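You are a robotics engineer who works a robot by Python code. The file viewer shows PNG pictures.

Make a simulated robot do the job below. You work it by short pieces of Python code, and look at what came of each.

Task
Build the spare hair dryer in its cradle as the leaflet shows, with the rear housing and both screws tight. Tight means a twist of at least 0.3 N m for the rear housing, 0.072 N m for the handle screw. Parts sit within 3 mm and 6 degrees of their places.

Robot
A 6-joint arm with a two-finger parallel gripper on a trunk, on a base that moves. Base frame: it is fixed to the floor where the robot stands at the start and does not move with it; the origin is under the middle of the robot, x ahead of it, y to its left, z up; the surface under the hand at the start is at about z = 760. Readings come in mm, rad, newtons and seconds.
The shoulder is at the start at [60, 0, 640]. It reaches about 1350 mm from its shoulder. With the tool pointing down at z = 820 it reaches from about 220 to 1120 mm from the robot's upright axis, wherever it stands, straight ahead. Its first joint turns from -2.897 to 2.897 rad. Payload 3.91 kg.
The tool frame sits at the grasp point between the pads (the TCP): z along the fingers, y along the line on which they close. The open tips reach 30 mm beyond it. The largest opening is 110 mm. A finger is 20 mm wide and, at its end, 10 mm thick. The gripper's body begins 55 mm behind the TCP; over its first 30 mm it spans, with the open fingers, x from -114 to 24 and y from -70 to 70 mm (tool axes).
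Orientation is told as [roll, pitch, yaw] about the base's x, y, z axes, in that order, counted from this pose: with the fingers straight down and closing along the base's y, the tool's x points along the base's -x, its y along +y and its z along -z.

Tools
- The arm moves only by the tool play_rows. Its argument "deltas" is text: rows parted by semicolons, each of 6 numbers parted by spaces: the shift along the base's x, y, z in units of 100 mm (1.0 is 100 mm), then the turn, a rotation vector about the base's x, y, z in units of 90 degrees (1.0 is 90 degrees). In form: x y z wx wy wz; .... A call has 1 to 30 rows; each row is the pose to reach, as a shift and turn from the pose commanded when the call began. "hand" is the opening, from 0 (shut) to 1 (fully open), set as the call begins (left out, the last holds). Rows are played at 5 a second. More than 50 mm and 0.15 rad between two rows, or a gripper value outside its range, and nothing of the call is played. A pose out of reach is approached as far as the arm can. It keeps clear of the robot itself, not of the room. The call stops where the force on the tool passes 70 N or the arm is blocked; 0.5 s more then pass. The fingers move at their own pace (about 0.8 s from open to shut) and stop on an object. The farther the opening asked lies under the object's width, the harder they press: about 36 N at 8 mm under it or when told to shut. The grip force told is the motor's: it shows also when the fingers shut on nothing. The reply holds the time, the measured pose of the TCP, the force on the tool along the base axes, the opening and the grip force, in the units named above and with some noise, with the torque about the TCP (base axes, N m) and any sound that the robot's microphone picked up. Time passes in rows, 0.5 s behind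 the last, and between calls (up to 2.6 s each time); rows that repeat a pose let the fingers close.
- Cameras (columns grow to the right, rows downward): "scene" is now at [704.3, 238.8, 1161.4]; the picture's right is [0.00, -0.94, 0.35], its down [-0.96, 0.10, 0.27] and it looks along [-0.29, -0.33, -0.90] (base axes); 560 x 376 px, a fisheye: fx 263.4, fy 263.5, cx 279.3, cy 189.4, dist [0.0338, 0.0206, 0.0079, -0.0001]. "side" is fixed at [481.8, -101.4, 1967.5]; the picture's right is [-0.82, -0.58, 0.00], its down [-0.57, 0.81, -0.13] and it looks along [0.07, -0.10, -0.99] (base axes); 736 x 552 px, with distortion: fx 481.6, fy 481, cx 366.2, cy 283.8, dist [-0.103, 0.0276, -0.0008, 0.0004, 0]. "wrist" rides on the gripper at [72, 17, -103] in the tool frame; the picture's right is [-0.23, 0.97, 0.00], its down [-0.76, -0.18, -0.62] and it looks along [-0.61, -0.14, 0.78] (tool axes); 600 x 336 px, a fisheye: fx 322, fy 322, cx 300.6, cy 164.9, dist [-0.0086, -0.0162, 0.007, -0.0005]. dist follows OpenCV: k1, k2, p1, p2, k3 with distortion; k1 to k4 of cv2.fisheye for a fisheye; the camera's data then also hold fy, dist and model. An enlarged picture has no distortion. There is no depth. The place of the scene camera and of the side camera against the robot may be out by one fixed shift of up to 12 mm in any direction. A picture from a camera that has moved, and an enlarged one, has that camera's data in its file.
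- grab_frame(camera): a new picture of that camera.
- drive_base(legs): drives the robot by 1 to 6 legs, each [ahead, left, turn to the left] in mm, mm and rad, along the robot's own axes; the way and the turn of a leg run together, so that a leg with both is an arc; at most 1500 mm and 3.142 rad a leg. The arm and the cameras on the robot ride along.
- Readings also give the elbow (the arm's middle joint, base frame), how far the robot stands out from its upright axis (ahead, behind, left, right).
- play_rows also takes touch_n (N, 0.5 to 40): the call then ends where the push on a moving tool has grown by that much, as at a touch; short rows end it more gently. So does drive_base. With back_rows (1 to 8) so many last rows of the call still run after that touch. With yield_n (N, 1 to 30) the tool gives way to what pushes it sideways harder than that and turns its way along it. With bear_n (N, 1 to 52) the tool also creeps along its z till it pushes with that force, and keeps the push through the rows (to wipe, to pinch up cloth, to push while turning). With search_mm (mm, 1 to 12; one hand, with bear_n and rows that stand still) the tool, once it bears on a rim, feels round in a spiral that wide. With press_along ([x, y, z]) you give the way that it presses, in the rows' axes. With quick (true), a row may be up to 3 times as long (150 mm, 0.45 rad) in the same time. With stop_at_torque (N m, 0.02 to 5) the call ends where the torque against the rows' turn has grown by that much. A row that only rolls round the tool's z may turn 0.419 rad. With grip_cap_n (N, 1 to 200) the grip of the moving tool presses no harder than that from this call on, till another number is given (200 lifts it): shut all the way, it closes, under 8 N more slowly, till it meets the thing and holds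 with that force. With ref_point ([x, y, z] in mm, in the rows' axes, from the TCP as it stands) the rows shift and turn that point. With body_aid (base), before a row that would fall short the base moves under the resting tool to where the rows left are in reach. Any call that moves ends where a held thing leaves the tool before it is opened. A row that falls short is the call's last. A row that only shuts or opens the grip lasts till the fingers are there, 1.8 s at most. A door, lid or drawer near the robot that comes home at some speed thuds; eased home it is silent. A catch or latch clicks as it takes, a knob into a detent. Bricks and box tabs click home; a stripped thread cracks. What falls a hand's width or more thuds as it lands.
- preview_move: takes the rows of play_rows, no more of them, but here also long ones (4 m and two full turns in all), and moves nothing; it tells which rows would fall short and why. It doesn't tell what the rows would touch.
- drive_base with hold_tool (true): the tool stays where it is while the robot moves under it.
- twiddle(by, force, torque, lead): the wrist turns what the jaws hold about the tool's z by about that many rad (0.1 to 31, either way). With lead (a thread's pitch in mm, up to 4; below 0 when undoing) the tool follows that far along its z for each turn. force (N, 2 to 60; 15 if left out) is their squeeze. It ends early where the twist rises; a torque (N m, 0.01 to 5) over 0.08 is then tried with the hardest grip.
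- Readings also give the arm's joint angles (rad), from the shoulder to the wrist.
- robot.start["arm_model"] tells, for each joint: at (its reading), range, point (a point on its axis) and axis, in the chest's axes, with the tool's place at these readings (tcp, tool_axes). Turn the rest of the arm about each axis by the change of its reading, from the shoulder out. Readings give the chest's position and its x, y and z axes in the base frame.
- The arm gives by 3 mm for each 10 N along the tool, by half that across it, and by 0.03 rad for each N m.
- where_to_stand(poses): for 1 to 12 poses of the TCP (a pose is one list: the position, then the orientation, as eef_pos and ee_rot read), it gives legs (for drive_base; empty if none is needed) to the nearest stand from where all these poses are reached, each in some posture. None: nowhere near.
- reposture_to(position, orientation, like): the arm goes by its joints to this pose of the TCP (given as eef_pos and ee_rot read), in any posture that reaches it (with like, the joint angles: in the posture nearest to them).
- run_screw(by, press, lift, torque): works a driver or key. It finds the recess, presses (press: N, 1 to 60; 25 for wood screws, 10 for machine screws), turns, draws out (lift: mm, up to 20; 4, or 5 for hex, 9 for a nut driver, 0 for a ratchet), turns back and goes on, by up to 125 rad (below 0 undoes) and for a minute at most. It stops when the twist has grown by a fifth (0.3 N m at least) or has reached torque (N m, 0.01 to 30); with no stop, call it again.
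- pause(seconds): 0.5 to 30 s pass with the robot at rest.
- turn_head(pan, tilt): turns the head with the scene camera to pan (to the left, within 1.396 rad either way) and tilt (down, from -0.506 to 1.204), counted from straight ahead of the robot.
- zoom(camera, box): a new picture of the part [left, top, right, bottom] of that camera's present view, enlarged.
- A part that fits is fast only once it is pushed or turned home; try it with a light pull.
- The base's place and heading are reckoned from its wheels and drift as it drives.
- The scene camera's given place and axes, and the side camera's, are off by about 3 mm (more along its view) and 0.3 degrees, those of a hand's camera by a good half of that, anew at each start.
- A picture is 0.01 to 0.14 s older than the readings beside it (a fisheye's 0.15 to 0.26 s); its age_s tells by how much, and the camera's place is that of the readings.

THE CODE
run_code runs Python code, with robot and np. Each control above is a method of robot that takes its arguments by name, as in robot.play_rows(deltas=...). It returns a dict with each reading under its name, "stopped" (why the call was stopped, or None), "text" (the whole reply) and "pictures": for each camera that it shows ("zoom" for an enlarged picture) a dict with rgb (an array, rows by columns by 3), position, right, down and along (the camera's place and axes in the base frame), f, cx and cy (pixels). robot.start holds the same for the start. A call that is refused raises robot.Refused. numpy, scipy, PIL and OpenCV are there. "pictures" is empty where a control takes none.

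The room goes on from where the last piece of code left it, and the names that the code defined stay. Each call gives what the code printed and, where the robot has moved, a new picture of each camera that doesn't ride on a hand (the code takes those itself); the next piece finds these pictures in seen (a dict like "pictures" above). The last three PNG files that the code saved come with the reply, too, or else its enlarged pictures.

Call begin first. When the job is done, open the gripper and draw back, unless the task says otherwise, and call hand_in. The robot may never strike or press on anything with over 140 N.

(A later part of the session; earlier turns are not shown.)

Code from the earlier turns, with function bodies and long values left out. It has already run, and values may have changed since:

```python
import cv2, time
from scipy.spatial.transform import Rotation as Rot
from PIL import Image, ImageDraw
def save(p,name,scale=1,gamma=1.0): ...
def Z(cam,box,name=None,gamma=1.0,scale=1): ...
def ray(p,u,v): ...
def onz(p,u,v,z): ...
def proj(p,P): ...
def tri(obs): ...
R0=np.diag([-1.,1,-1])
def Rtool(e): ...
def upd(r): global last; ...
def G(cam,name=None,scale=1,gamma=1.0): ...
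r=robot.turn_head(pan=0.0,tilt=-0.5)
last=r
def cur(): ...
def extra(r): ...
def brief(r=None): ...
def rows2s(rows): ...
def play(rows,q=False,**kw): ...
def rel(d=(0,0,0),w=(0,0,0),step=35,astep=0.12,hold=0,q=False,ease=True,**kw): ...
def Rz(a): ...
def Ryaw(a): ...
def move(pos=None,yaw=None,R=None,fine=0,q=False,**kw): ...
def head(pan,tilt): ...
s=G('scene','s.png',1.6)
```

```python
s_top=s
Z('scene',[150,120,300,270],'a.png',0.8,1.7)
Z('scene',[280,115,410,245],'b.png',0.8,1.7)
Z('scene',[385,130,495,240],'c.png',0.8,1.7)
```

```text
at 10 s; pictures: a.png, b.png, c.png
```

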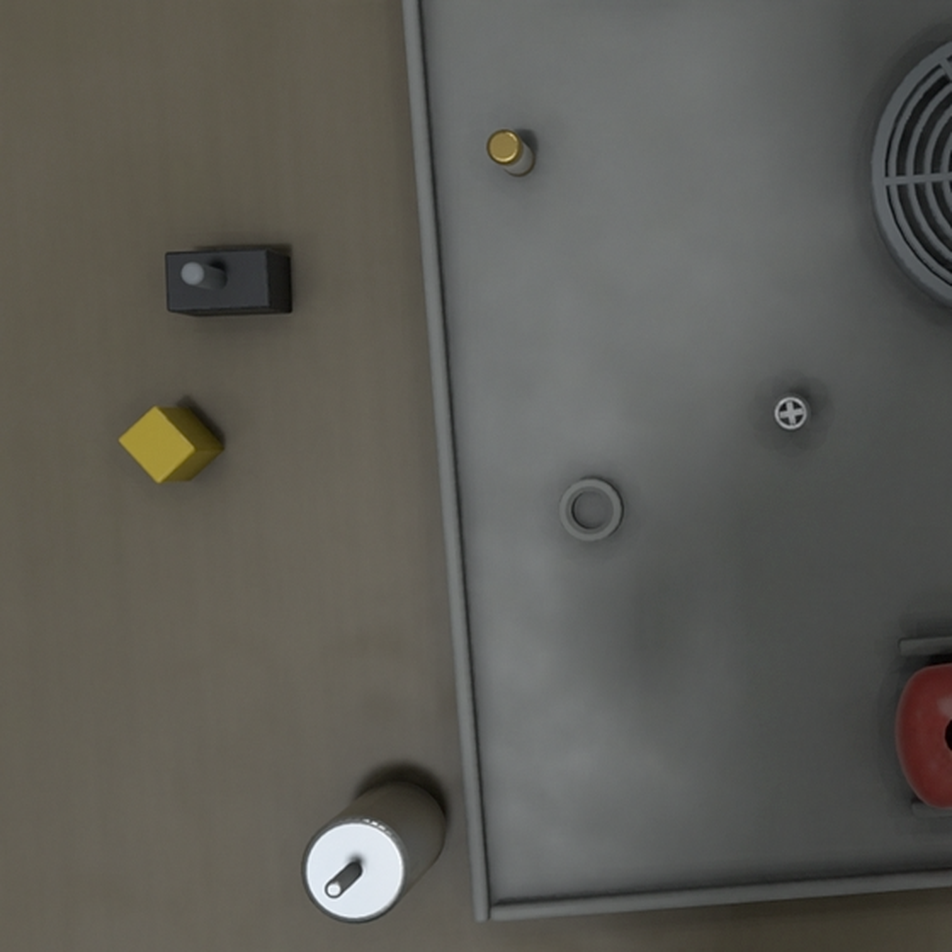

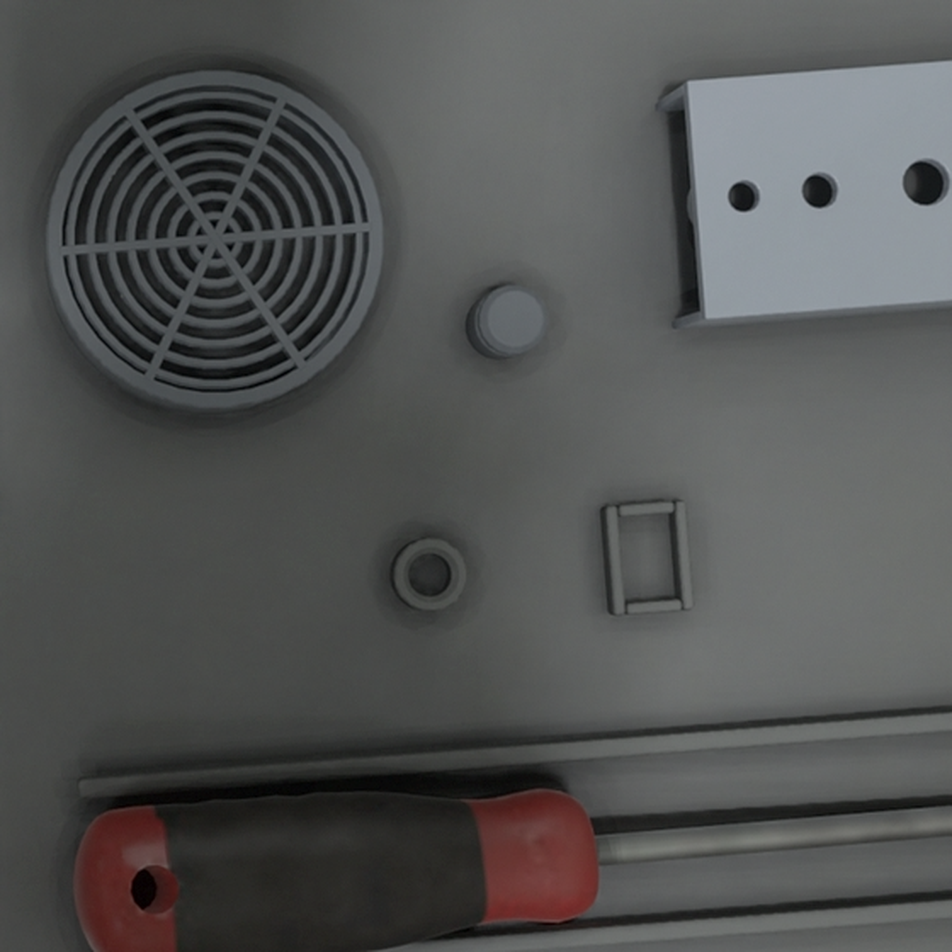

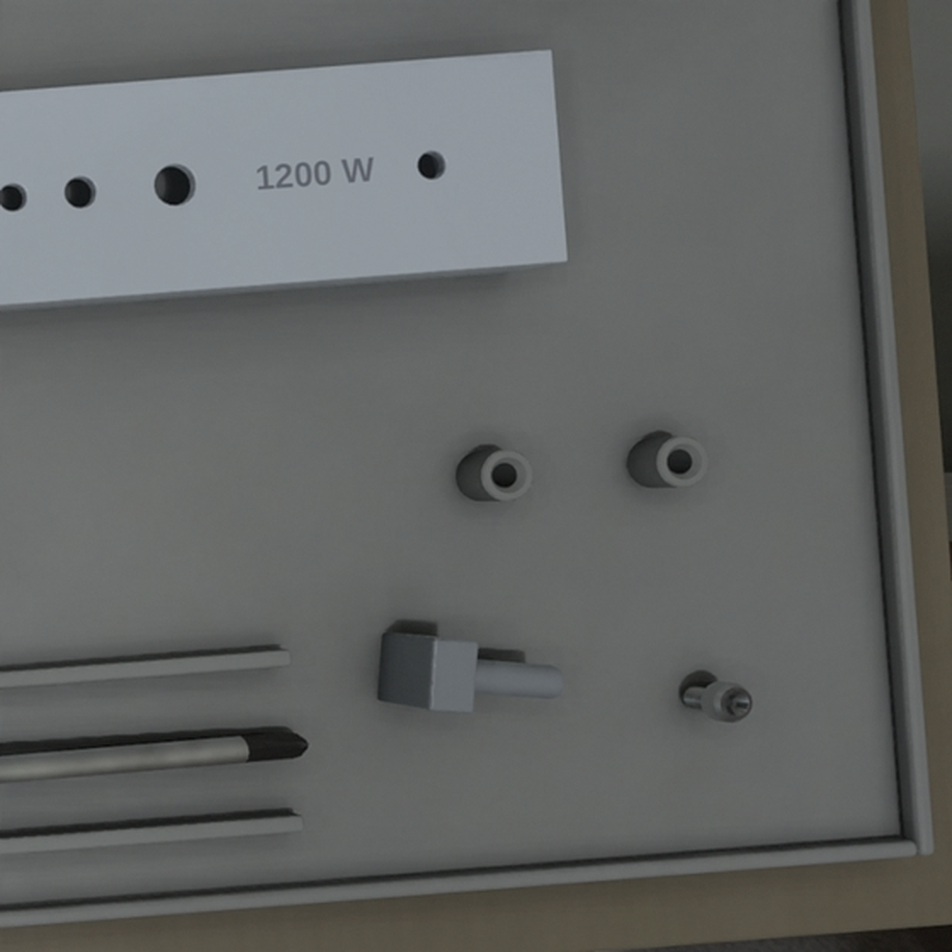

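```python
move([600,-200,1100],yaw=0,fine=1)
s_far=G('scene','s.png',1.6); print(s_far['position'],s_far['along'])
```

```text
t 12.6 pos [599.5, -200.9, 1101.4] rot [0.0, -0.003, -0.001] F [0.0, 0.3, -0.2] T [-0.03, -0.04, -0.02] w 109.8 gf 0.0 stop None []
[ 709.5 -200.  1130.1] [ 0.  0. -1.]
at 13 s; pictures: scene, side, s.png
```

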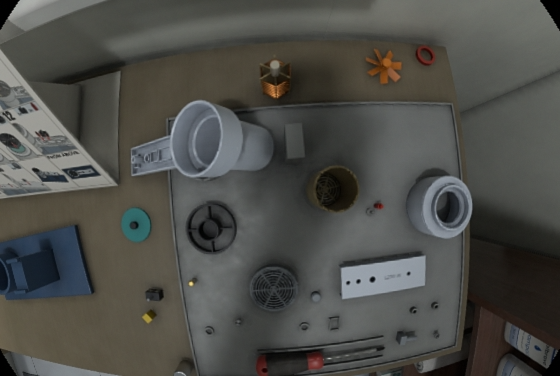

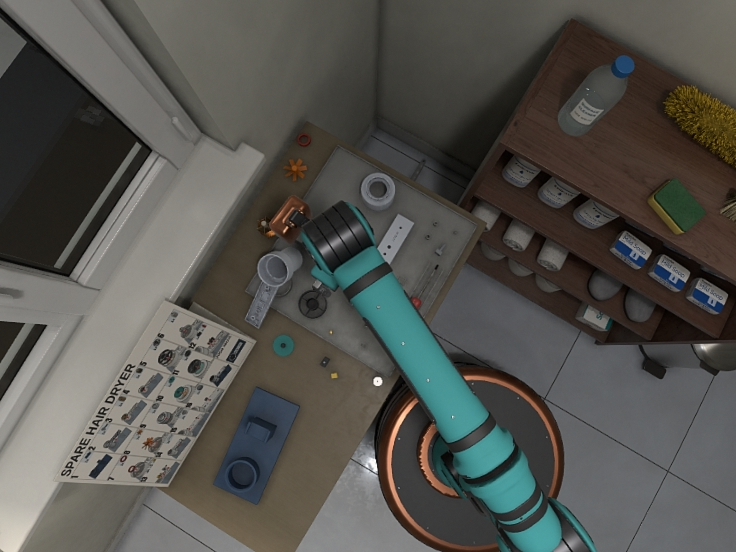

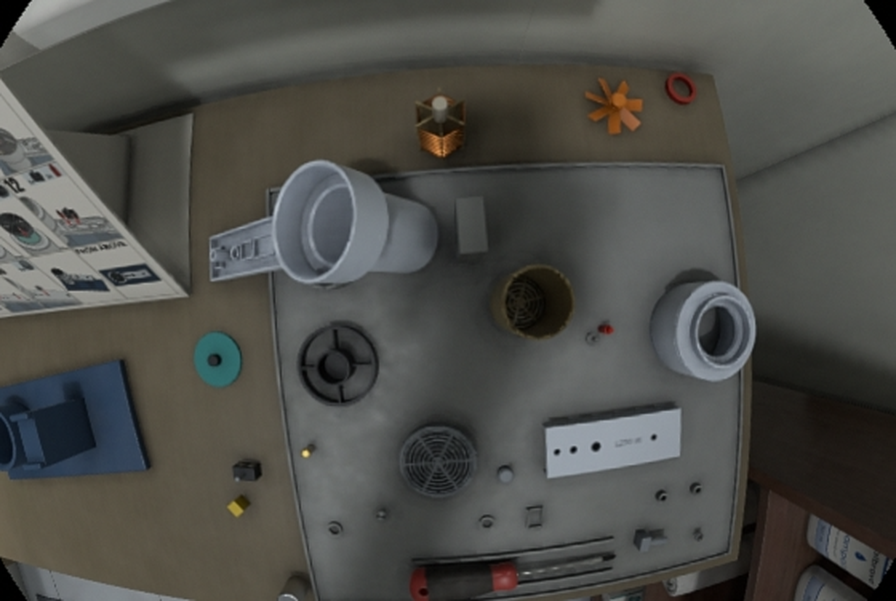

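```python
Z('scene',[120,50,320,250],'a.png',0.8,1.7)
Z('scene',[300,140,480,260],'b.png',0.8,1.7)
Z('scene',[350,25,450,110],'c.png',0.8,1.7)
```

```text
at 13 s; pictures: a.png, b.png, c.png
```

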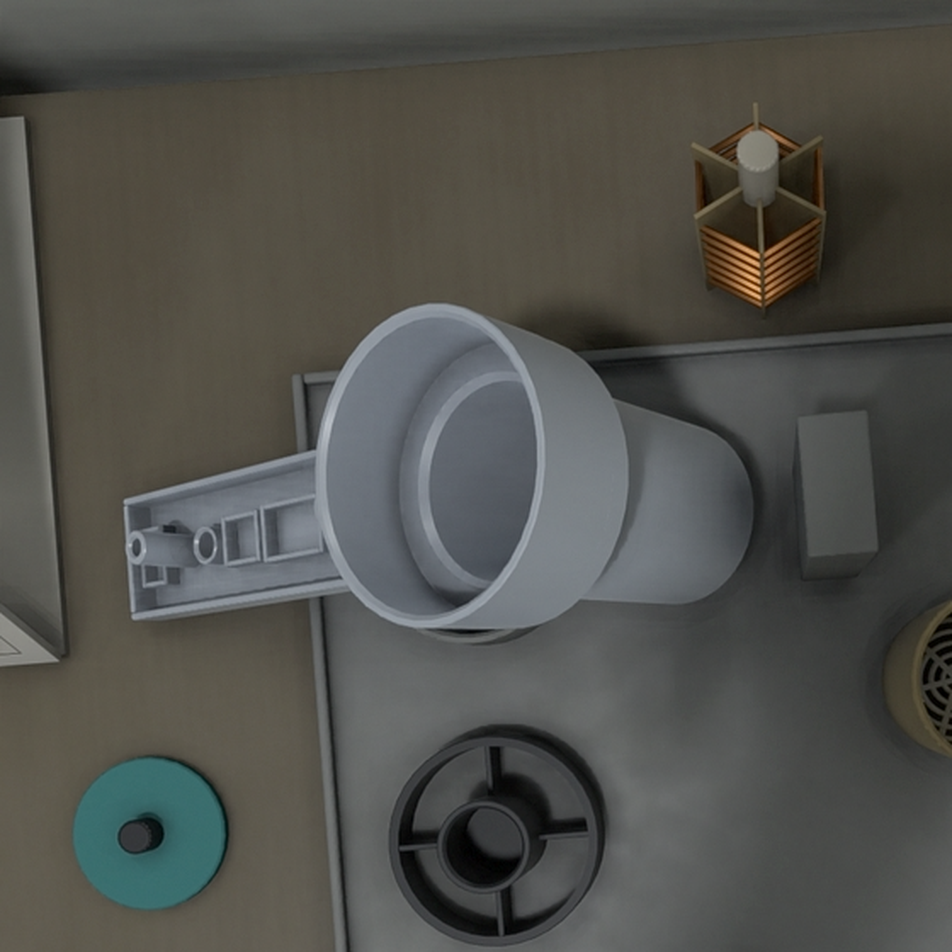

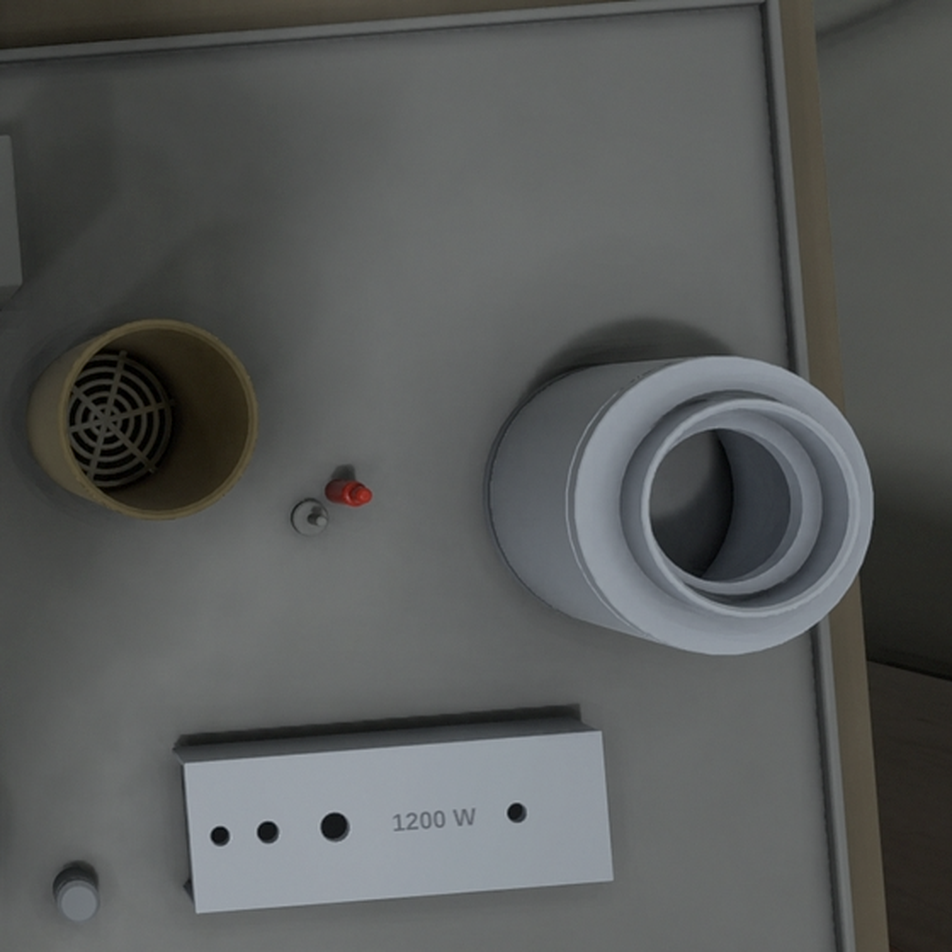

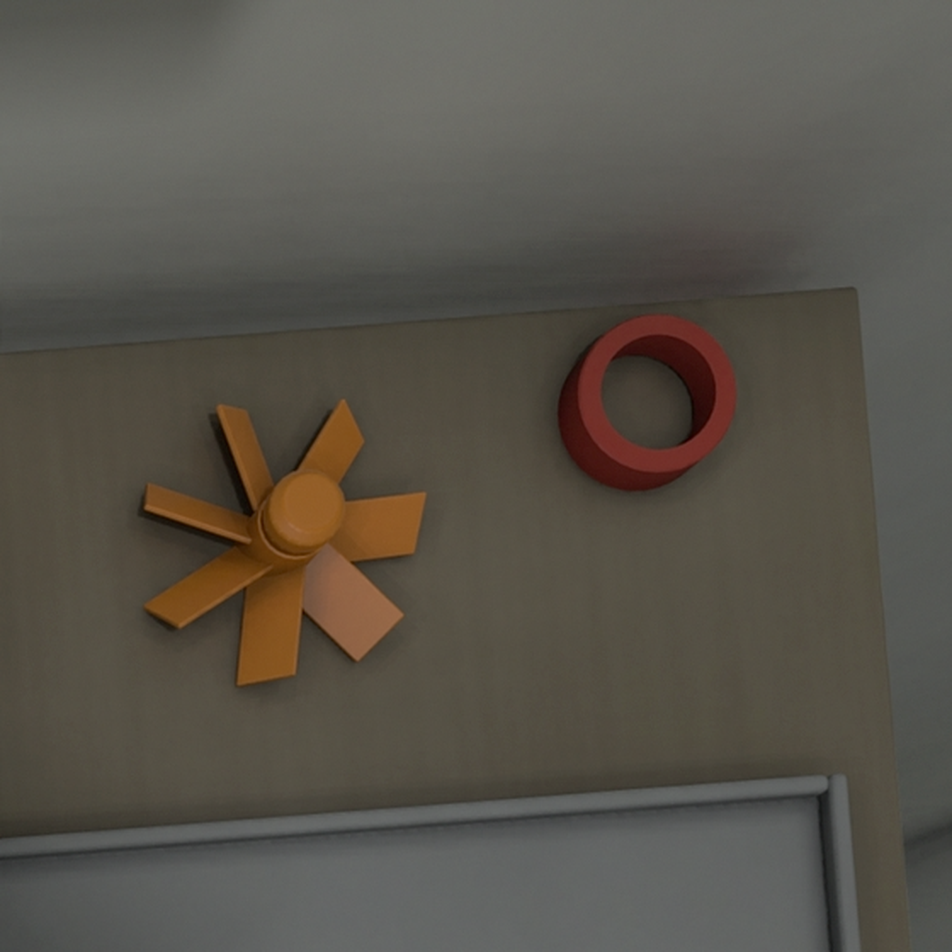

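```python
move([450,0,1150],yaw=0)
def cam_in_tool(p):
    P,Rc=cur(); return Rc.T@(p['position']-P), Rc.T@p['along']
head(0,0.29)
s=G('scene','a.png',1.5); print(cam_in_tool(s))
rel(hold=4,hand=0.1)
s=G('scene','b.png',1.5); print(cam_in_tool(s))
w=G('wrist','c.png',1.5)
print(robot.preview_move(deltas='0 1.5 1.5 1 0 0')['text'])
```

```text
t 15.1 pos [451.0, 0.6, 1151.2] rot [0.002, 0.005, 0.001] F [0.0, -0.3, -0.4] T [0.0, 0.01, 0.02] w 109.8 gf 0.0 stop None []
head [0.0, 0.29] None []
(array([-79.83,   0.67, -24.76]), array([ 0.28, -0.  ,  0.96]))
t 18.1 pos [451.3, 0.4, 1151.1] rot [0.0, 0.006, 0.002] F [0.3, 0.5, -0.5] T [-0.02, 0.01, 0.02] w 11.5 gf 0.0 stop None ['mean force: [-0.18, 0.04, -0.25]']
(array([-79.86,   0.54, -24.58]), array([0.29, 0.  , 0.96]))
every row is in reach
at 18 s; pictures: scene, side, a.png, b.png, c.png
```

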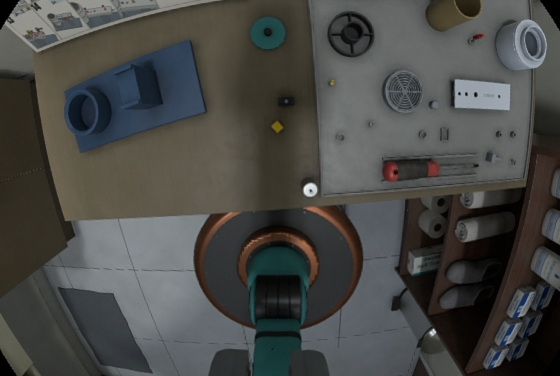

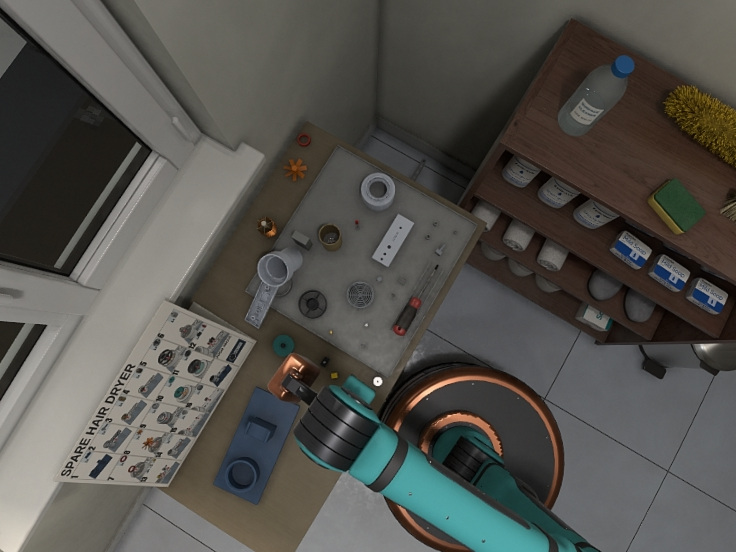

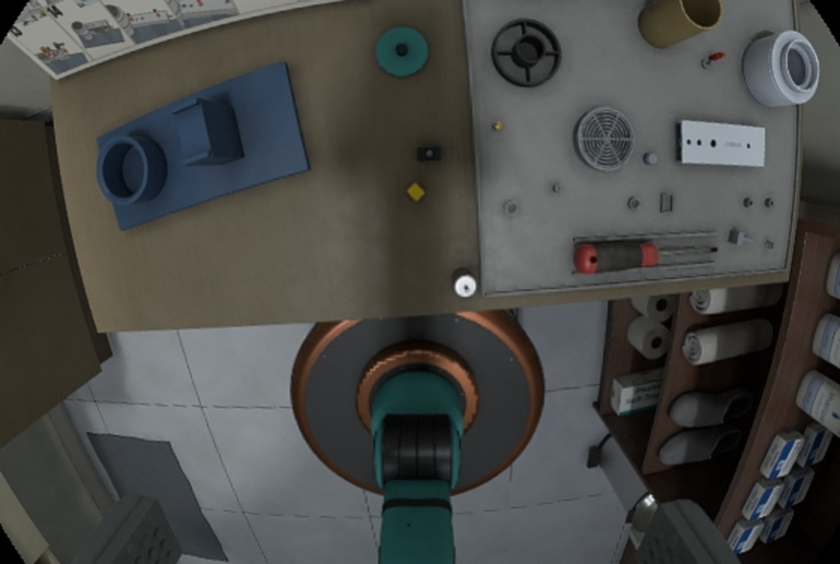

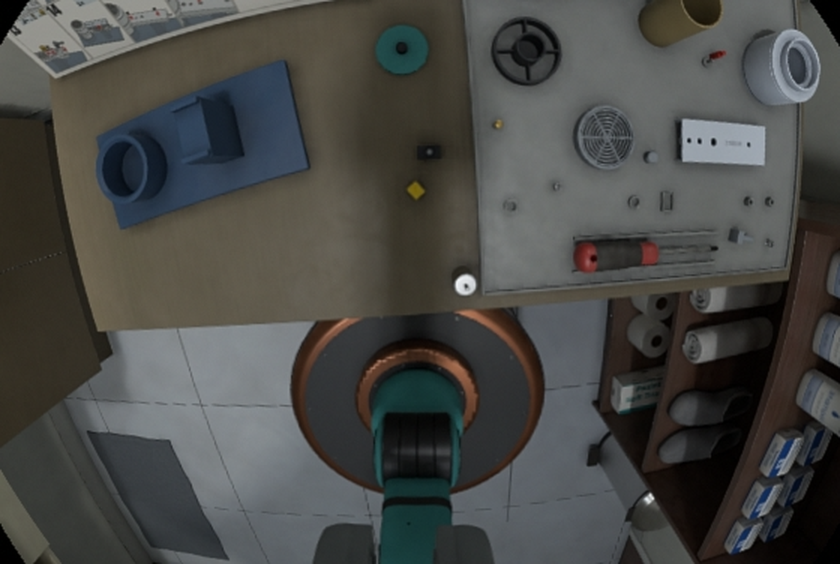

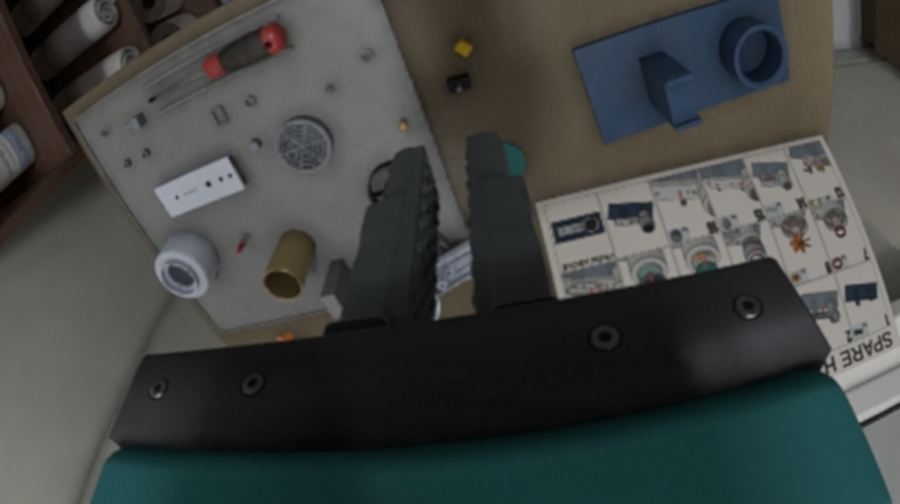

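```python
move([450,100,1300],yaw=0)
move([450,250,1400],R=Rot.from_euler('x',np.pi/2).as_matrix()@R0)
print(last['joint angles'])
sd=G('side')
c=proj(sd,[470,170,1400]);print(c)
zz=Z('side',[c[0]-140,c[1]-105,c[0]+140,c[1]+105])
P,Rc=cur()
im=Image.fromarray(zz['rgb']).resize((1104,825));d=ImageDraw.Draw(im)
for x in range(-200,101,50):
    for z in range(-200,51,50):
        u,v=proj(zz,P+Rc@np.array([x,0,z]))*1.5; d.ellipse([u-2,v-2,u+2,v+2],fill=(255,255,0)); d.text((u+3,v),f'{x},{z}',fill=(255,255,0))
im.save('a.png')
```

```text
t 20.0 pos [449.8, 100.5, 1300.4] rot [-0.002, -0.004, -0.001] F [-0.7, -0.9, 0.5] T [-0.02, 0.01, 0.0] w 11.5 gf 0.0 stop None []
t 23.8 pos [450.3, 250.2, 1398.8] rot [1.57, 0.0, 0.0] F [-1.1, 0.2, 0.8] T [0.06, -0.02, 0.03] w 11.5 gf 0.1 stop None []
[-0.115, -0.297, 0.0, 1.618, 1.541, 1.461, 0.25]
[238.02 543.5 ]
Traceback (most recent call last):
  File "code14", line 7, in <module>
    zz=Z('side',[c[0]-140,c[1]-105,c[0]+140,c[1]+105])
  File "code2", line 12, in Z
    r=robot.zoom(camera=cam,box=[int(b) for b in box]); p=r['pictures']['zoom']
Refused: 648 is not a number from 0 to 552
at 24 s; pictures: scene, side
```

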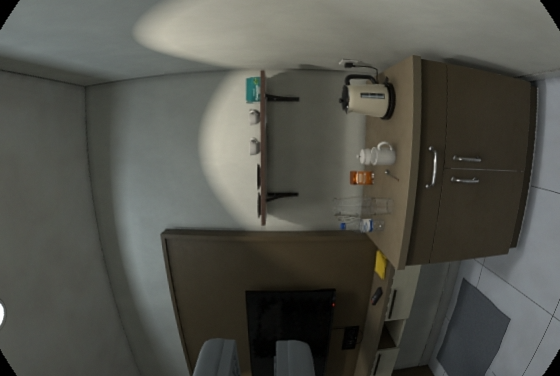

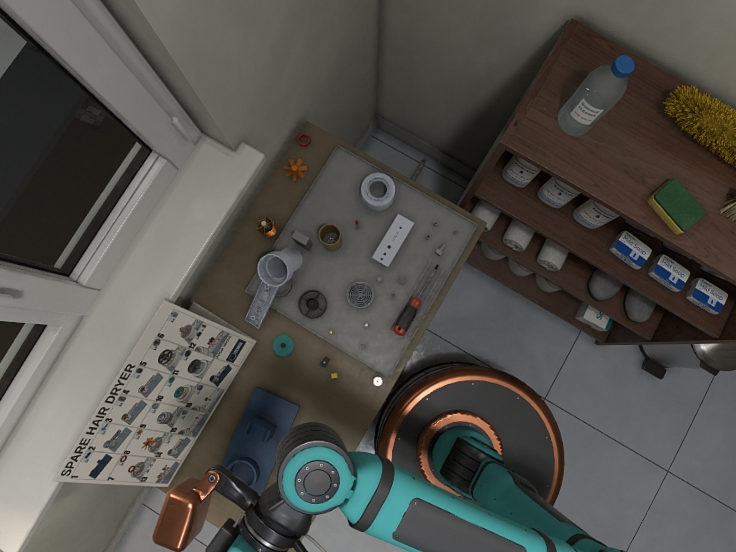

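```python
move([500,-20,1400])
def Zc(cam,P,half,name=None,gamma=0.8,scale=1.6,base=None):
    p=base or G(cam); H,W=p['rgb'].shape[:2]; c=proj(p,P)
    hx=half; hy=half*(H/W if cam=='side' else 1)
    return Z(cam,[max(0,c[0]-hx),max(0,c[1]-hy),min(W,c[0]+hx),min(H,c[1]+hy)],name,gamma,scale)
zz=Zc('side',[530,-110,1400],170)
P,Rc=cur()
im=Image.fromarray(zz['rgb']).resize((1104,825));d=ImageDraw.Draw(im)
for x in range(-200,101,50):
    for z in range(-200,51,50):
        u,v=proj(zz,P+Rc@np.array([x,0,z]))*1.5; d.ellipse([u-2,v-2,u+2,v+2],fill=(255,255,0)); d.text((u+3,v),f'{x},{z}',fill=(255,255,0))
im.save('a.png')
```

```text
t 26.4 pos [499.5, -11.0, 1399.0] rot [1.577, 0.001, -0.007] F [-0.3, 0.3, -0.1] T [-0.01, -0.03, -0.01] w 11.5 gf 0.0 stop None ['out of reach, approached as far as the arm can: row 10 (row 10: joint 5 at its end (1 is at the shoulder); short by 9.0 mm and 0.0 rad)']
at 26 s; pictures: scene, side, a.png
```

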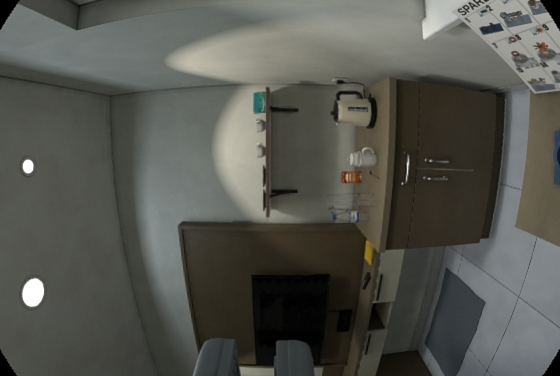

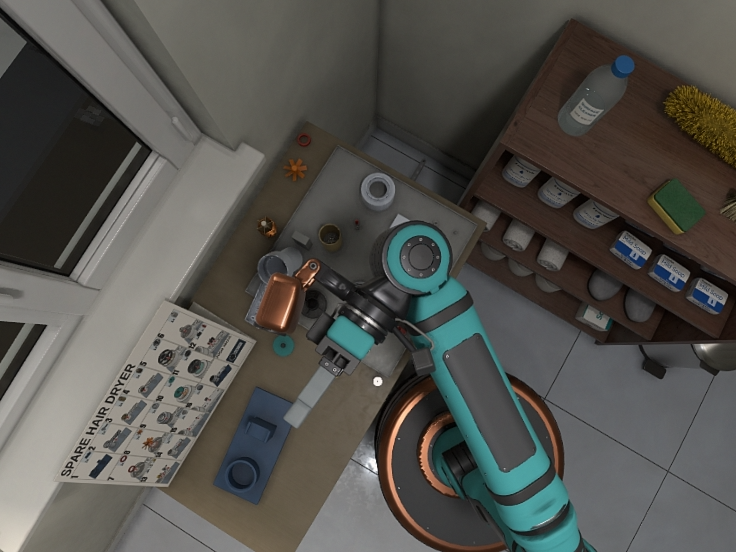

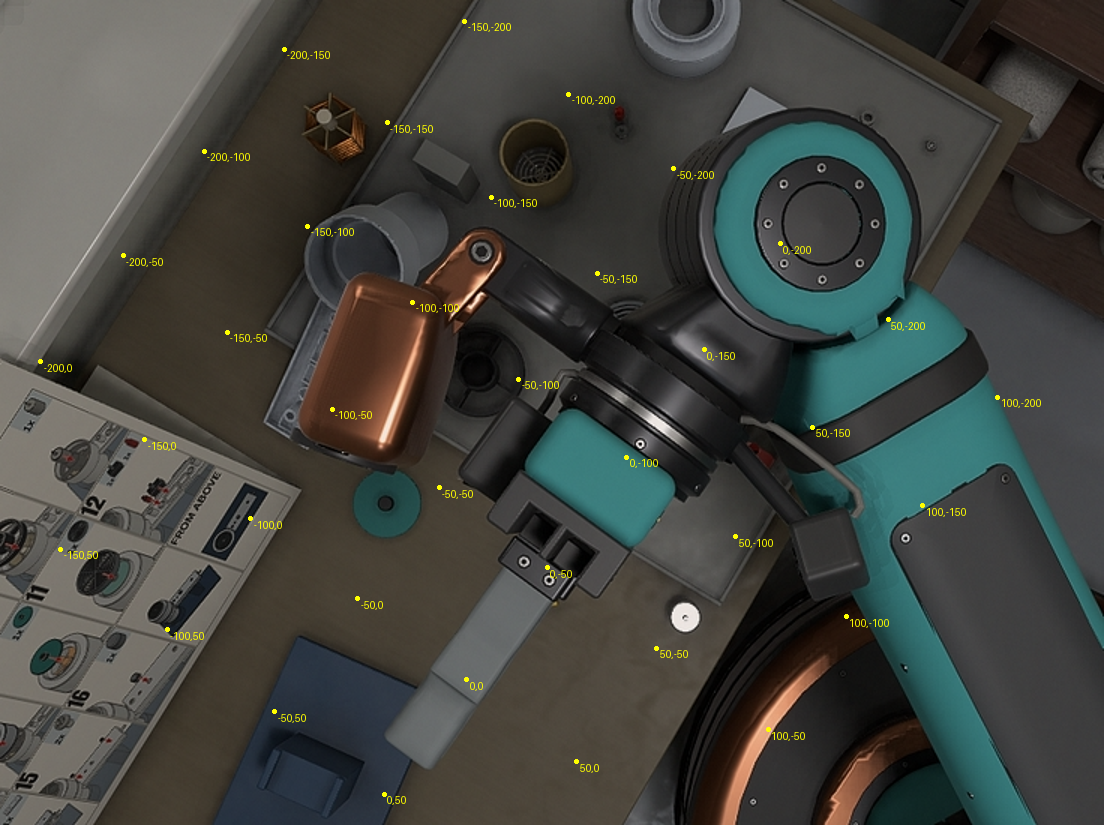

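```python
move([450,100,1350],R=Rot.from_euler('x',np.pi/4).as_matrix()@R0)
move([450,0,1200],yaw=0)
sd=robot.start['pictures']['side']
k=1/1.6
pts={'table far right corner':[(s_far,712*k,75*k),(sd,306,121)],
'table near right corner':[(s_top,796*k,391*k),(sd,487,224)],
'tray far right':[(s_far,724*k,165*k),(sd,338,146)],
'tray near left':[(s_top,353*k,429*k),(sd,392,374)],
'cover big hole':[(s_top,653*k,222*k),(s_far,596*k,447*k),(sd,389,247)],
'teal knob':[(s_top,266*k,148*k),(s_far,214*k,360*k),(sd,283,344.5)],
'ring':[(s_far,681*k,88*k),(sd,304,140)],
'fan':[(s_far,619*k,100*k),(sd,295,168)],
'heater top':[(s_far,440*k,103*k),(sd,264.5,223)],
'housing top':[(s_far,314*k,222*k),(sd,272,269.5)],
'tube top':[(s_far,539*k,301*k),(s_top,592*k,48*k),(sd,330,234)],
'rear top':[(s_far,724*k,330*k),(s_top,751*k,107*k),(sd,378,188)],
'motor':[(s_top,321*k,417*k),(sd,378,381.5)],
}
for n,o in pts.items(): print(n,*tri(o))
for n,uv,z in [('sill corner',(264,155),1000),('sill corner',(264,155),960),('shelf corner',(572,18),900),('shelf corner2',(502,140),900),('floor corner',(376,120),0),('wall at floor',(465,185),0)]:
    print(n,onz(sd,*uv,z))
```

```text
t 28.7 pos [450.3, 100.1, 1350.1] rot [0.786, 0.002, 0.0] F [0.5, 0.1, 0.3] T [0.0, 0.01, 0.01] w 11.5 gf 0.0 stop None []
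t 30.9 pos [446.9, 1.4, 1201.2] rot [-0.001, 0.004, 0.002] F [0.6, -0.4, -0.3] T [0.03, 0.01, 0.0] w 11.5 gf 0.2 stop None []
table far right corner [ 963.08 -496.28  753.66] [1.38, 1.38]
table near right corner [ 409.45 -539.79  755.93] [1.66, 1.66]
tray far right [ 848.39 -484.25  765.58] [3.05, 3.05]
tray near left [397.52 -76.44 786.96] [8.41, 8.41]
cover big hole [ 580.55 -335.19  778.41] [2.03, 1.72, 2.47]
teal knob [653.99  17.22 773.18] [1.21, 3.3, 3.31]
ring [ 932.76 -446.28  761.87] [2.67, 2.67]
fan [ 901.01 -366.07  775.02] [3.38, 3.38]
heater top [ 841.77 -195.9   872.04] [0.77, 0.77]
housing top [ 759.19 -118.2   881.86] [0.58, 0.58]
tube top [ 709.92 -265.64  840.71] [2.32, 1.99, 4.2]
rear top [ 686.81 -432.44  821.18] [0.36, 4.3, 4.61]
motor [412.   -46.53 793.17] [3.24, 3.24]
sill corner [ 891.56 -303.23 1000.  ]
sill corner [ 908.5  -311.58  960.  ]
shelf corner [  530.67 -1070.     900.  ]
shelf corner2 [ 499.06 -680.33  900.  ]
floor corner [1012.67 -922.35    0.  ]
wall at floor [ 532.55 -900.87    0.  ]
at 31 s; pictures: scene, side
```

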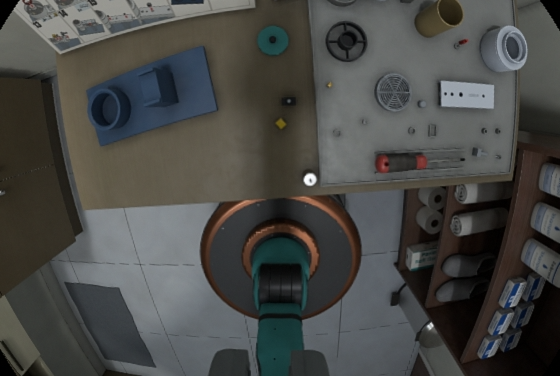

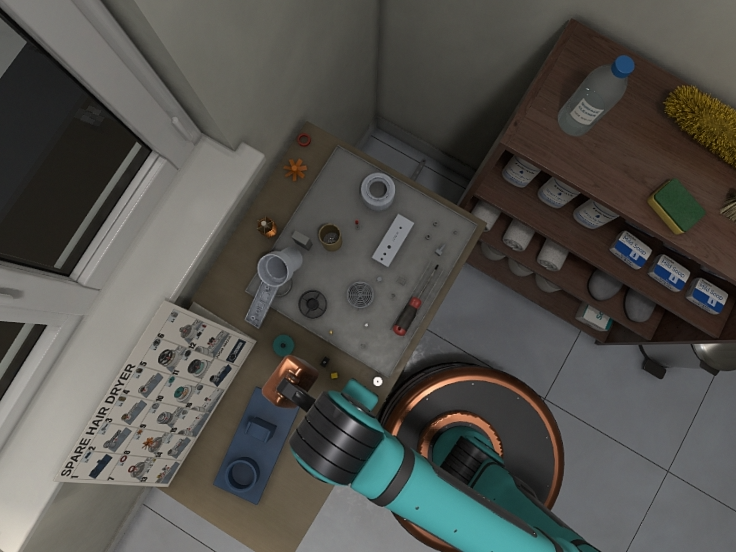

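```python
head(0,0.42)
move([560,-330,1000],yaw=0,hand=1.0)
def still():
    return upd(robot.pause(seconds=0.5))
def shot(cam,P,half=50,base=None):
    p=base or G(cam); H,W=p['rgb'].shape[:2]; c=proj(p,P)
    if not(0<c[0]<W and 0<c[1]<H): return None
    x0=int(round(min(max(0,c[0]-half),W-2*half)));y0=int(round(min(max(0,c[1]-half),H-2*half)))
    r=robot.zoom(camera=cam,box=[x0,y0,x0+int(2*half),y0+int(2*half)]); z=r['pictures']['zoom']; z['cam']=cam; z['tcp']=cur(); z['head']=last['head pan, tilt']
    return z
T0=np.array([580,-355,778.])
still()
t=time.time()
a=shot('scene',T0,60);b=shot('wrist',T0,60);print(time.time()-t)
save(a,'a.png');save(b,'b.png')
for p in (a,b): print({k:(np.round(v,5).tolist() if k not in('rgb','tcp','cam') else 0) for k,v in p.items()}, p['rgb'].shape)
```

```text
head [0.0, 0.422] None []
t 36.0 pos [563.4, -330.4, 1000.2] rot [-0.001, 0.001, 0.003] F [-0.6, 0.2, -0.2] T [0.0, 0.03, 0.04] w 109.3 gf 0.0 stop None []
4.6405134201049805
{'position': [628.9, -330.6, 1026.7], 'right': [0.0015, -1.0, -0.0012], 'down': [-0.9114, -0.0019, 0.4116], 'along': [-0.4116, 0.0004, -0.9114], 'f': 1114.3, 'cx': 157.5, 'cy': 561.4, 'age_s': 0.223, 'rgb': 0, 'cam': 0, 'tcp': 0, 'head': [0.0, 0.422]} (560, 560, 3)
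{'position': [490.7, -315.0, 1102.4], 'right': [0.2254, 0.9743, -0.0006], 'down': [0.7639, -0.1763, 0.6209], 'along': [0.6048, -0.1404, -0.7839], 'f': 1371.8, 'cx': 391.1, 'cy': 792.9, 'age_s': 0.221, 'rgb': 0, 'cam': 0, 'tcp': 0, 'head': [0.0, 0.422]} (600, 600, 3)
at 36 s; pictures: scene, side, a.png, b.png
```

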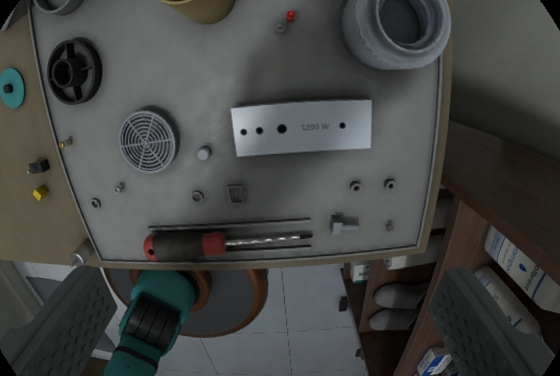

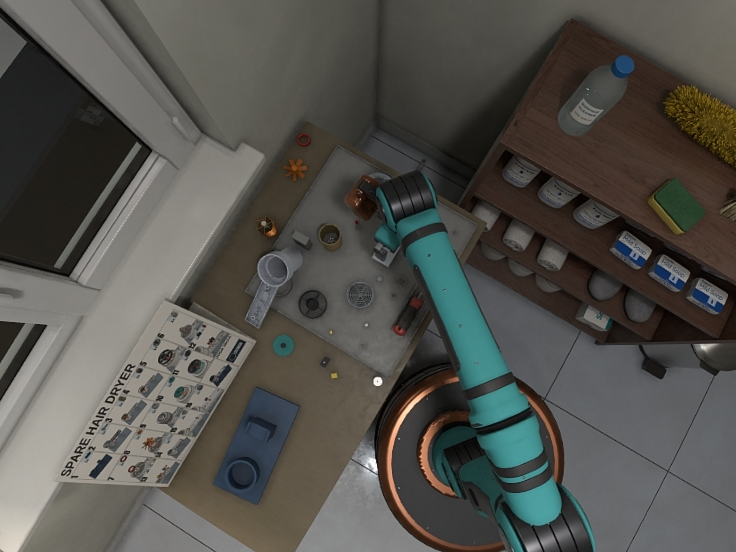

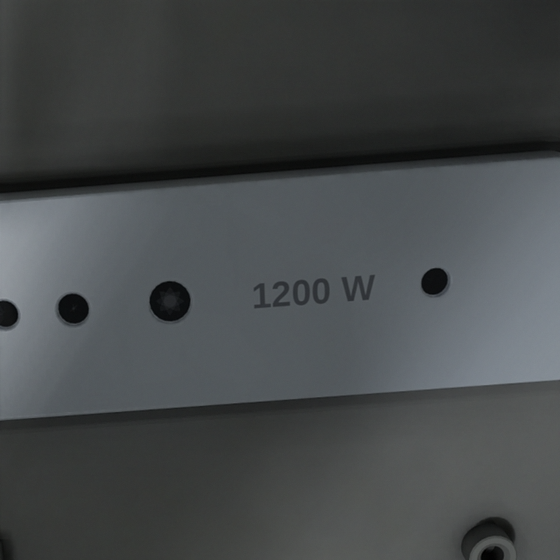

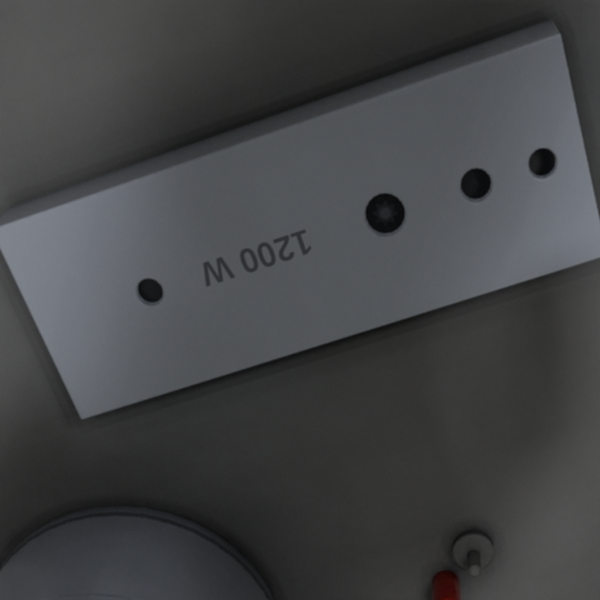

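```python
cal=[a,b]
T0=onz(a,314,292,778);print(T0,onz(b,257,258,778))
def goyaw(pos,yaw,tilt=(0,0),**kw):
    # turn by yaw in pieces so that the way round is defined
    y0=last['ee_rot'][2]
    P,Rc=cur()
    j6=last['joint angles'][6]; az=-last['joint angles'][0]
    y0=y0+2*np.pi*round(((az-j6)-y0)/(2*np.pi))
    n=int(np.ceil(abs(yaw-y0)/2.5))
    for i in range(1,n):
        f=i/n; move(P+(np.array(pos)-P)*f,yaw=y0+(yaw-y0)*f,q=True,astep=0.14)
    R=Rot.from_rotvec([tilt[0],tilt[1],0]).as_matrix()@Ryaw(yaw)
    kw.setdefault('hold',2)
    return move(pos,R=R,astep=0.14,**kw)
poses=[((0,0,110),0,(0,0)),((0,0,110),-1.2,(0,0)),((0,0,110),-2.3,(0,0)),((0,0,110),-3.1,(0,0)),((0,0,220),-3.1,(0,0)),((-30,20,130),-1.57,(0.3,0)),((0,-20,130),-1.57,(-0.3,0)),((-20,0,130),-0.5,(0,0.3))]
for d,y,t in poses:
    goyaw(T0+d,y,t); still()
    for c in ('scene','wrist'):
        z=shot(c,T0,55)
        if z: cal.append(z)
print(len(cal))
```

```text
[ 581.91 -364.94  778.  ] [ 580.78 -367.77  778.  ]
t 38.1 pos [580.2, -365.2, 886.8] rot [0.001, 0.001, 0.003] F [0.9, -0.3, -0.5] T [0.01, -0.01, -0.01] w 109.3 gf 0.2 stop None ['mean force: [0.59, -0.16, 0.11]']
t 41.3 pos [581.5, -365.1, 888.4] rot [0.002, 0.003, -1.202] F [0.5, -0.4, 0.4] T [-0.01, -0.02, 0.04] w 109.3 gf 0.1 stop None ['mean force: [-0.13, 0.56, 0.0]']
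t 44.3 pos [581.6, -365.6, 888.0] rot [-0.004, -0.004, -2.303] F [0.3, -0.4, -0.3] T [0.02, 0.01, -0.01] w 109.3 gf 0.1 stop None ['mean force: [-0.11, 0.04, -0.13]']
t 47.0 pos [583.1, -365.5, 887.7] rot [0.004, -0.008, -3.1] F [0.6, 0.1, -0.1] T [0.02, 0.0, 0.0] w 109.3 gf 0.1 stop None ['mean force: [-0.05, 0.4, 0.12]']
t 49.3 pos [581.5, -363.0, 1000.0] rot [0.005, 0.001, -3.1] F [-1.0, 0.2, -0.1] T [-0.01, 0.01, 0.0] w 109.3 gf 0.1 stop None ['mean force: [0.04, 0.19, 0.22]']
t 53.0 pos [550.7, -345.2, 907.2] rot [-0.009, 0.302, -1.576] F [-0.2, 0.4, 0.7] T [0.01, 0.01, -0.01] w 109.3 gf 0.0 stop None ['mean force: [-0.39, 0.32, -0.12]']
t 55.4 pos [582.9, -384.4, 906.9] rot [-0.002, -0.298, -1.566] F [1.0, 0.4, 0.1] T [-0.01, 0.01, -0.01] w 109.3 gf 0.2 stop None ['mean force: [0.34, -0.39, -0.1]']
t 58.7 pos [561.4, -365.1, 909.4] rot [-0.144, 0.259, -0.524] F [0.1, 0.4, -0.7] T [0.01, 0.0, 0.0] w 109.3 gf 0.0 stop None ['mean force: [-0.12, 0.34, 0.14]']
17
at 59 s; pictures: scene, side, 105_zoom.png, 110_zoom.png, 112_zoom.png
```

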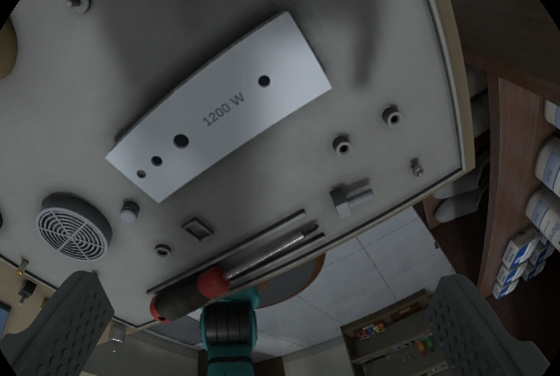

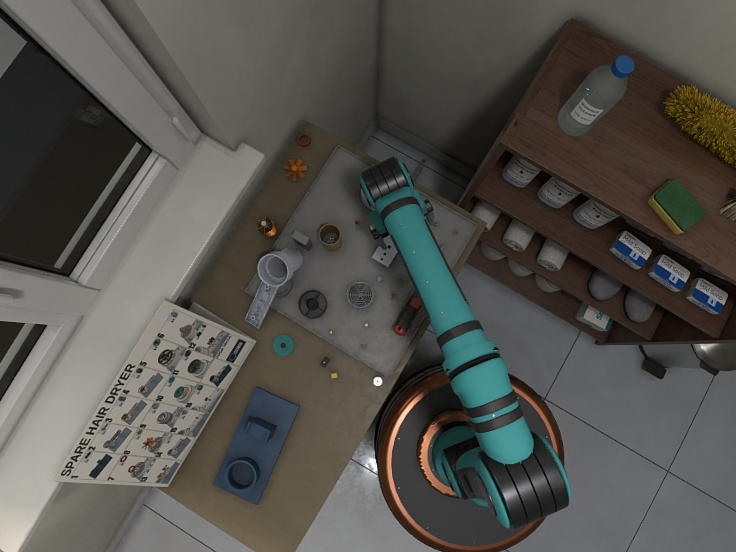

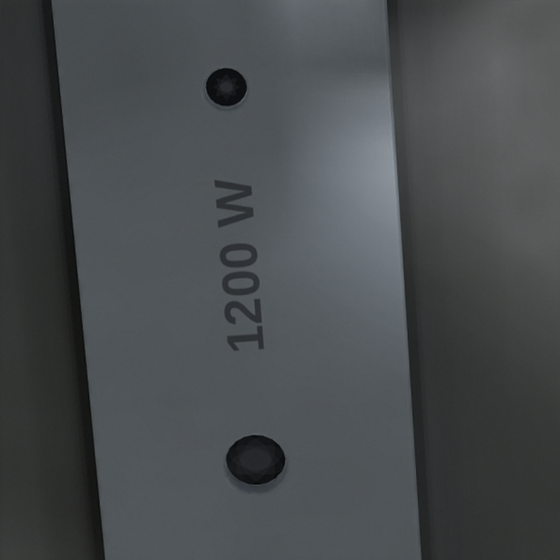

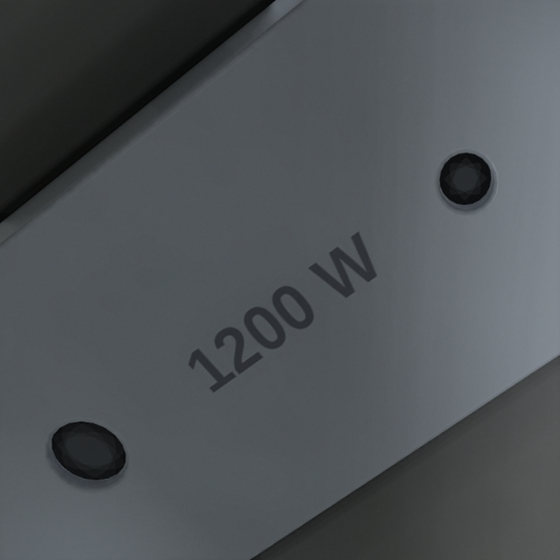

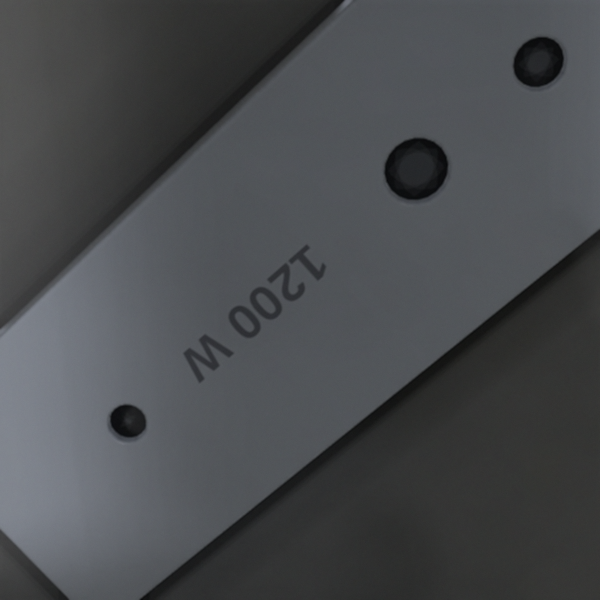

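```python
poses=[((20,0,130),0,(0,-0.3)),((0,0,110),1.0,(0,0)),((0,0,110),2.0,(0,0)),((0,0,200),1.57,(0,0)),((-40,40,130),1.0,(0,0)),((-50,-50,130),0.3,(0,0)),((-30,60,130),0,(0,0)),((-30,0,80),0,(0,0))]
for d,y,t in poses:
    goyaw(T0+d,y,t); still()
    for c in ('scene','wrist'):
        z=shot(c,T0,55)
        if z: cal.append(z)
print(len(cal))
def ortho(p,C,half=(20,20),res=0.1,ex=(0,-1,0),ey=(-1,0,0)):
    # picture right = ex, picture down = ey
    nx=int(2*half[0]/res);ny=int(2*half[1]/res)
    gx,gy=np.meshgrid((np.arange(nx)-nx/2+.5)*res,(np.arange(ny)-ny/2+.5)*res)
    P=np.array(C,float)+gx[...,None]*np.array(ex,float)+gy[...,None]*np.array(ey,float)
    uv=proj(p,P.reshape(-1,3)).reshape(ny,nx,2).astype(np.float32)
    return cv2.remap(p['rgb'],uv[...,0],uv[...,1],cv2.INTER_CUBIC)
def sheet(ims,cols,name,gamma=0.7):
    h=max(i.shape[0] for i in ims);w=max(i.shape[1] for i in ims);rows=-(-len(ims)//cols)
    o=np.zeros((rows*h,cols*w,3),np.uint8)
    for i,m in enumerate(ims): o[i//cols*h:i//cols*h+m.shape[0],i%cols*w:i%cols*w+m.shape[1]]=m
    save(o,name,1,gamma)
sheet([ortho(p,T0,(25,15),0.25) for p in cal],6,'a.png')
```

```text
t 61.3 pos [602.5, -366.0, 908.7] rot [0.0, -0.297, 0.005] F [0.5, -0.2, 0.9] T [0.03, -0.02, -0.01] w 109.3 gf 0.1 stop None ['mean force: [0.14, -0.13, 0.0]']
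t 64.3 pos [581.3, -363.3, 886.3] rot [-0.005, -0.004, 1.0] F [-0.8, 0.5, -0.2] T [0.04, 0.01, 0.01] w 109.3 gf 0.0 stop None ['mean force: [0.25, -0.12, -0.33]']
t 67.4 pos [581.7, -366.9, 888.4] rot [0.0, 0.003, 1.998] F [0.7, 0.5, 0.7] T [0.02, -0.02, -0.02] w 109.3 gf 0.0 stop None ['mean force: [-0.27, 0.11, -0.13]']
t 69.6 pos [581.6, -365.4, 979.8] rot [0.004, -0.002, 1.571] F [0.4, 0.0, -0.4] T [0.01, 0.04, -0.01] w 109.3 gf 0.0 stop None ['mean force: [-0.15, 0.63, 0.49]']
t 72.0 pos [542.7, -325.7, 907.8] rot [0.003, 0.002, 0.997] F [-0.1, 0.5, 0.3] T [0.01, 0.01, 0.0] w 109.3 gf 0.0 stop None ['mean force: [-0.21, -0.02, -0.24]']
t 74.4 pos [532.7, -413.8, 906.5] rot [0.001, 0.003, 0.301] F [0.3, 0.4, -0.3] T [-0.02, 0.04, -0.01] w 109.3 gf 0.2 stop None ['mean force: [-0.23, -0.44, 0.07]']
t 76.6 pos [551.2, -305.4, 909.9] rot [-0.005, -0.001, -0.001] F [0.4, -0.6, -0.6] T [-0.04, 0.0, 0.01] w 109.3 gf 0.0 stop None ['mean force: [-0.14, 0.04, -0.07]']
t 78.6 pos [551.6, -364.2, 857.5] rot [-0.003, -0.001, 0.001] F [-0.1, -0.6, -0.4] T [0.01, 0.0, -0.03] w 109.3 gf 0.2 stop None ['mean force: [-0.37, -0.55, -0.58]']
32
at 79 s; pictures: scene, side, a.png
```

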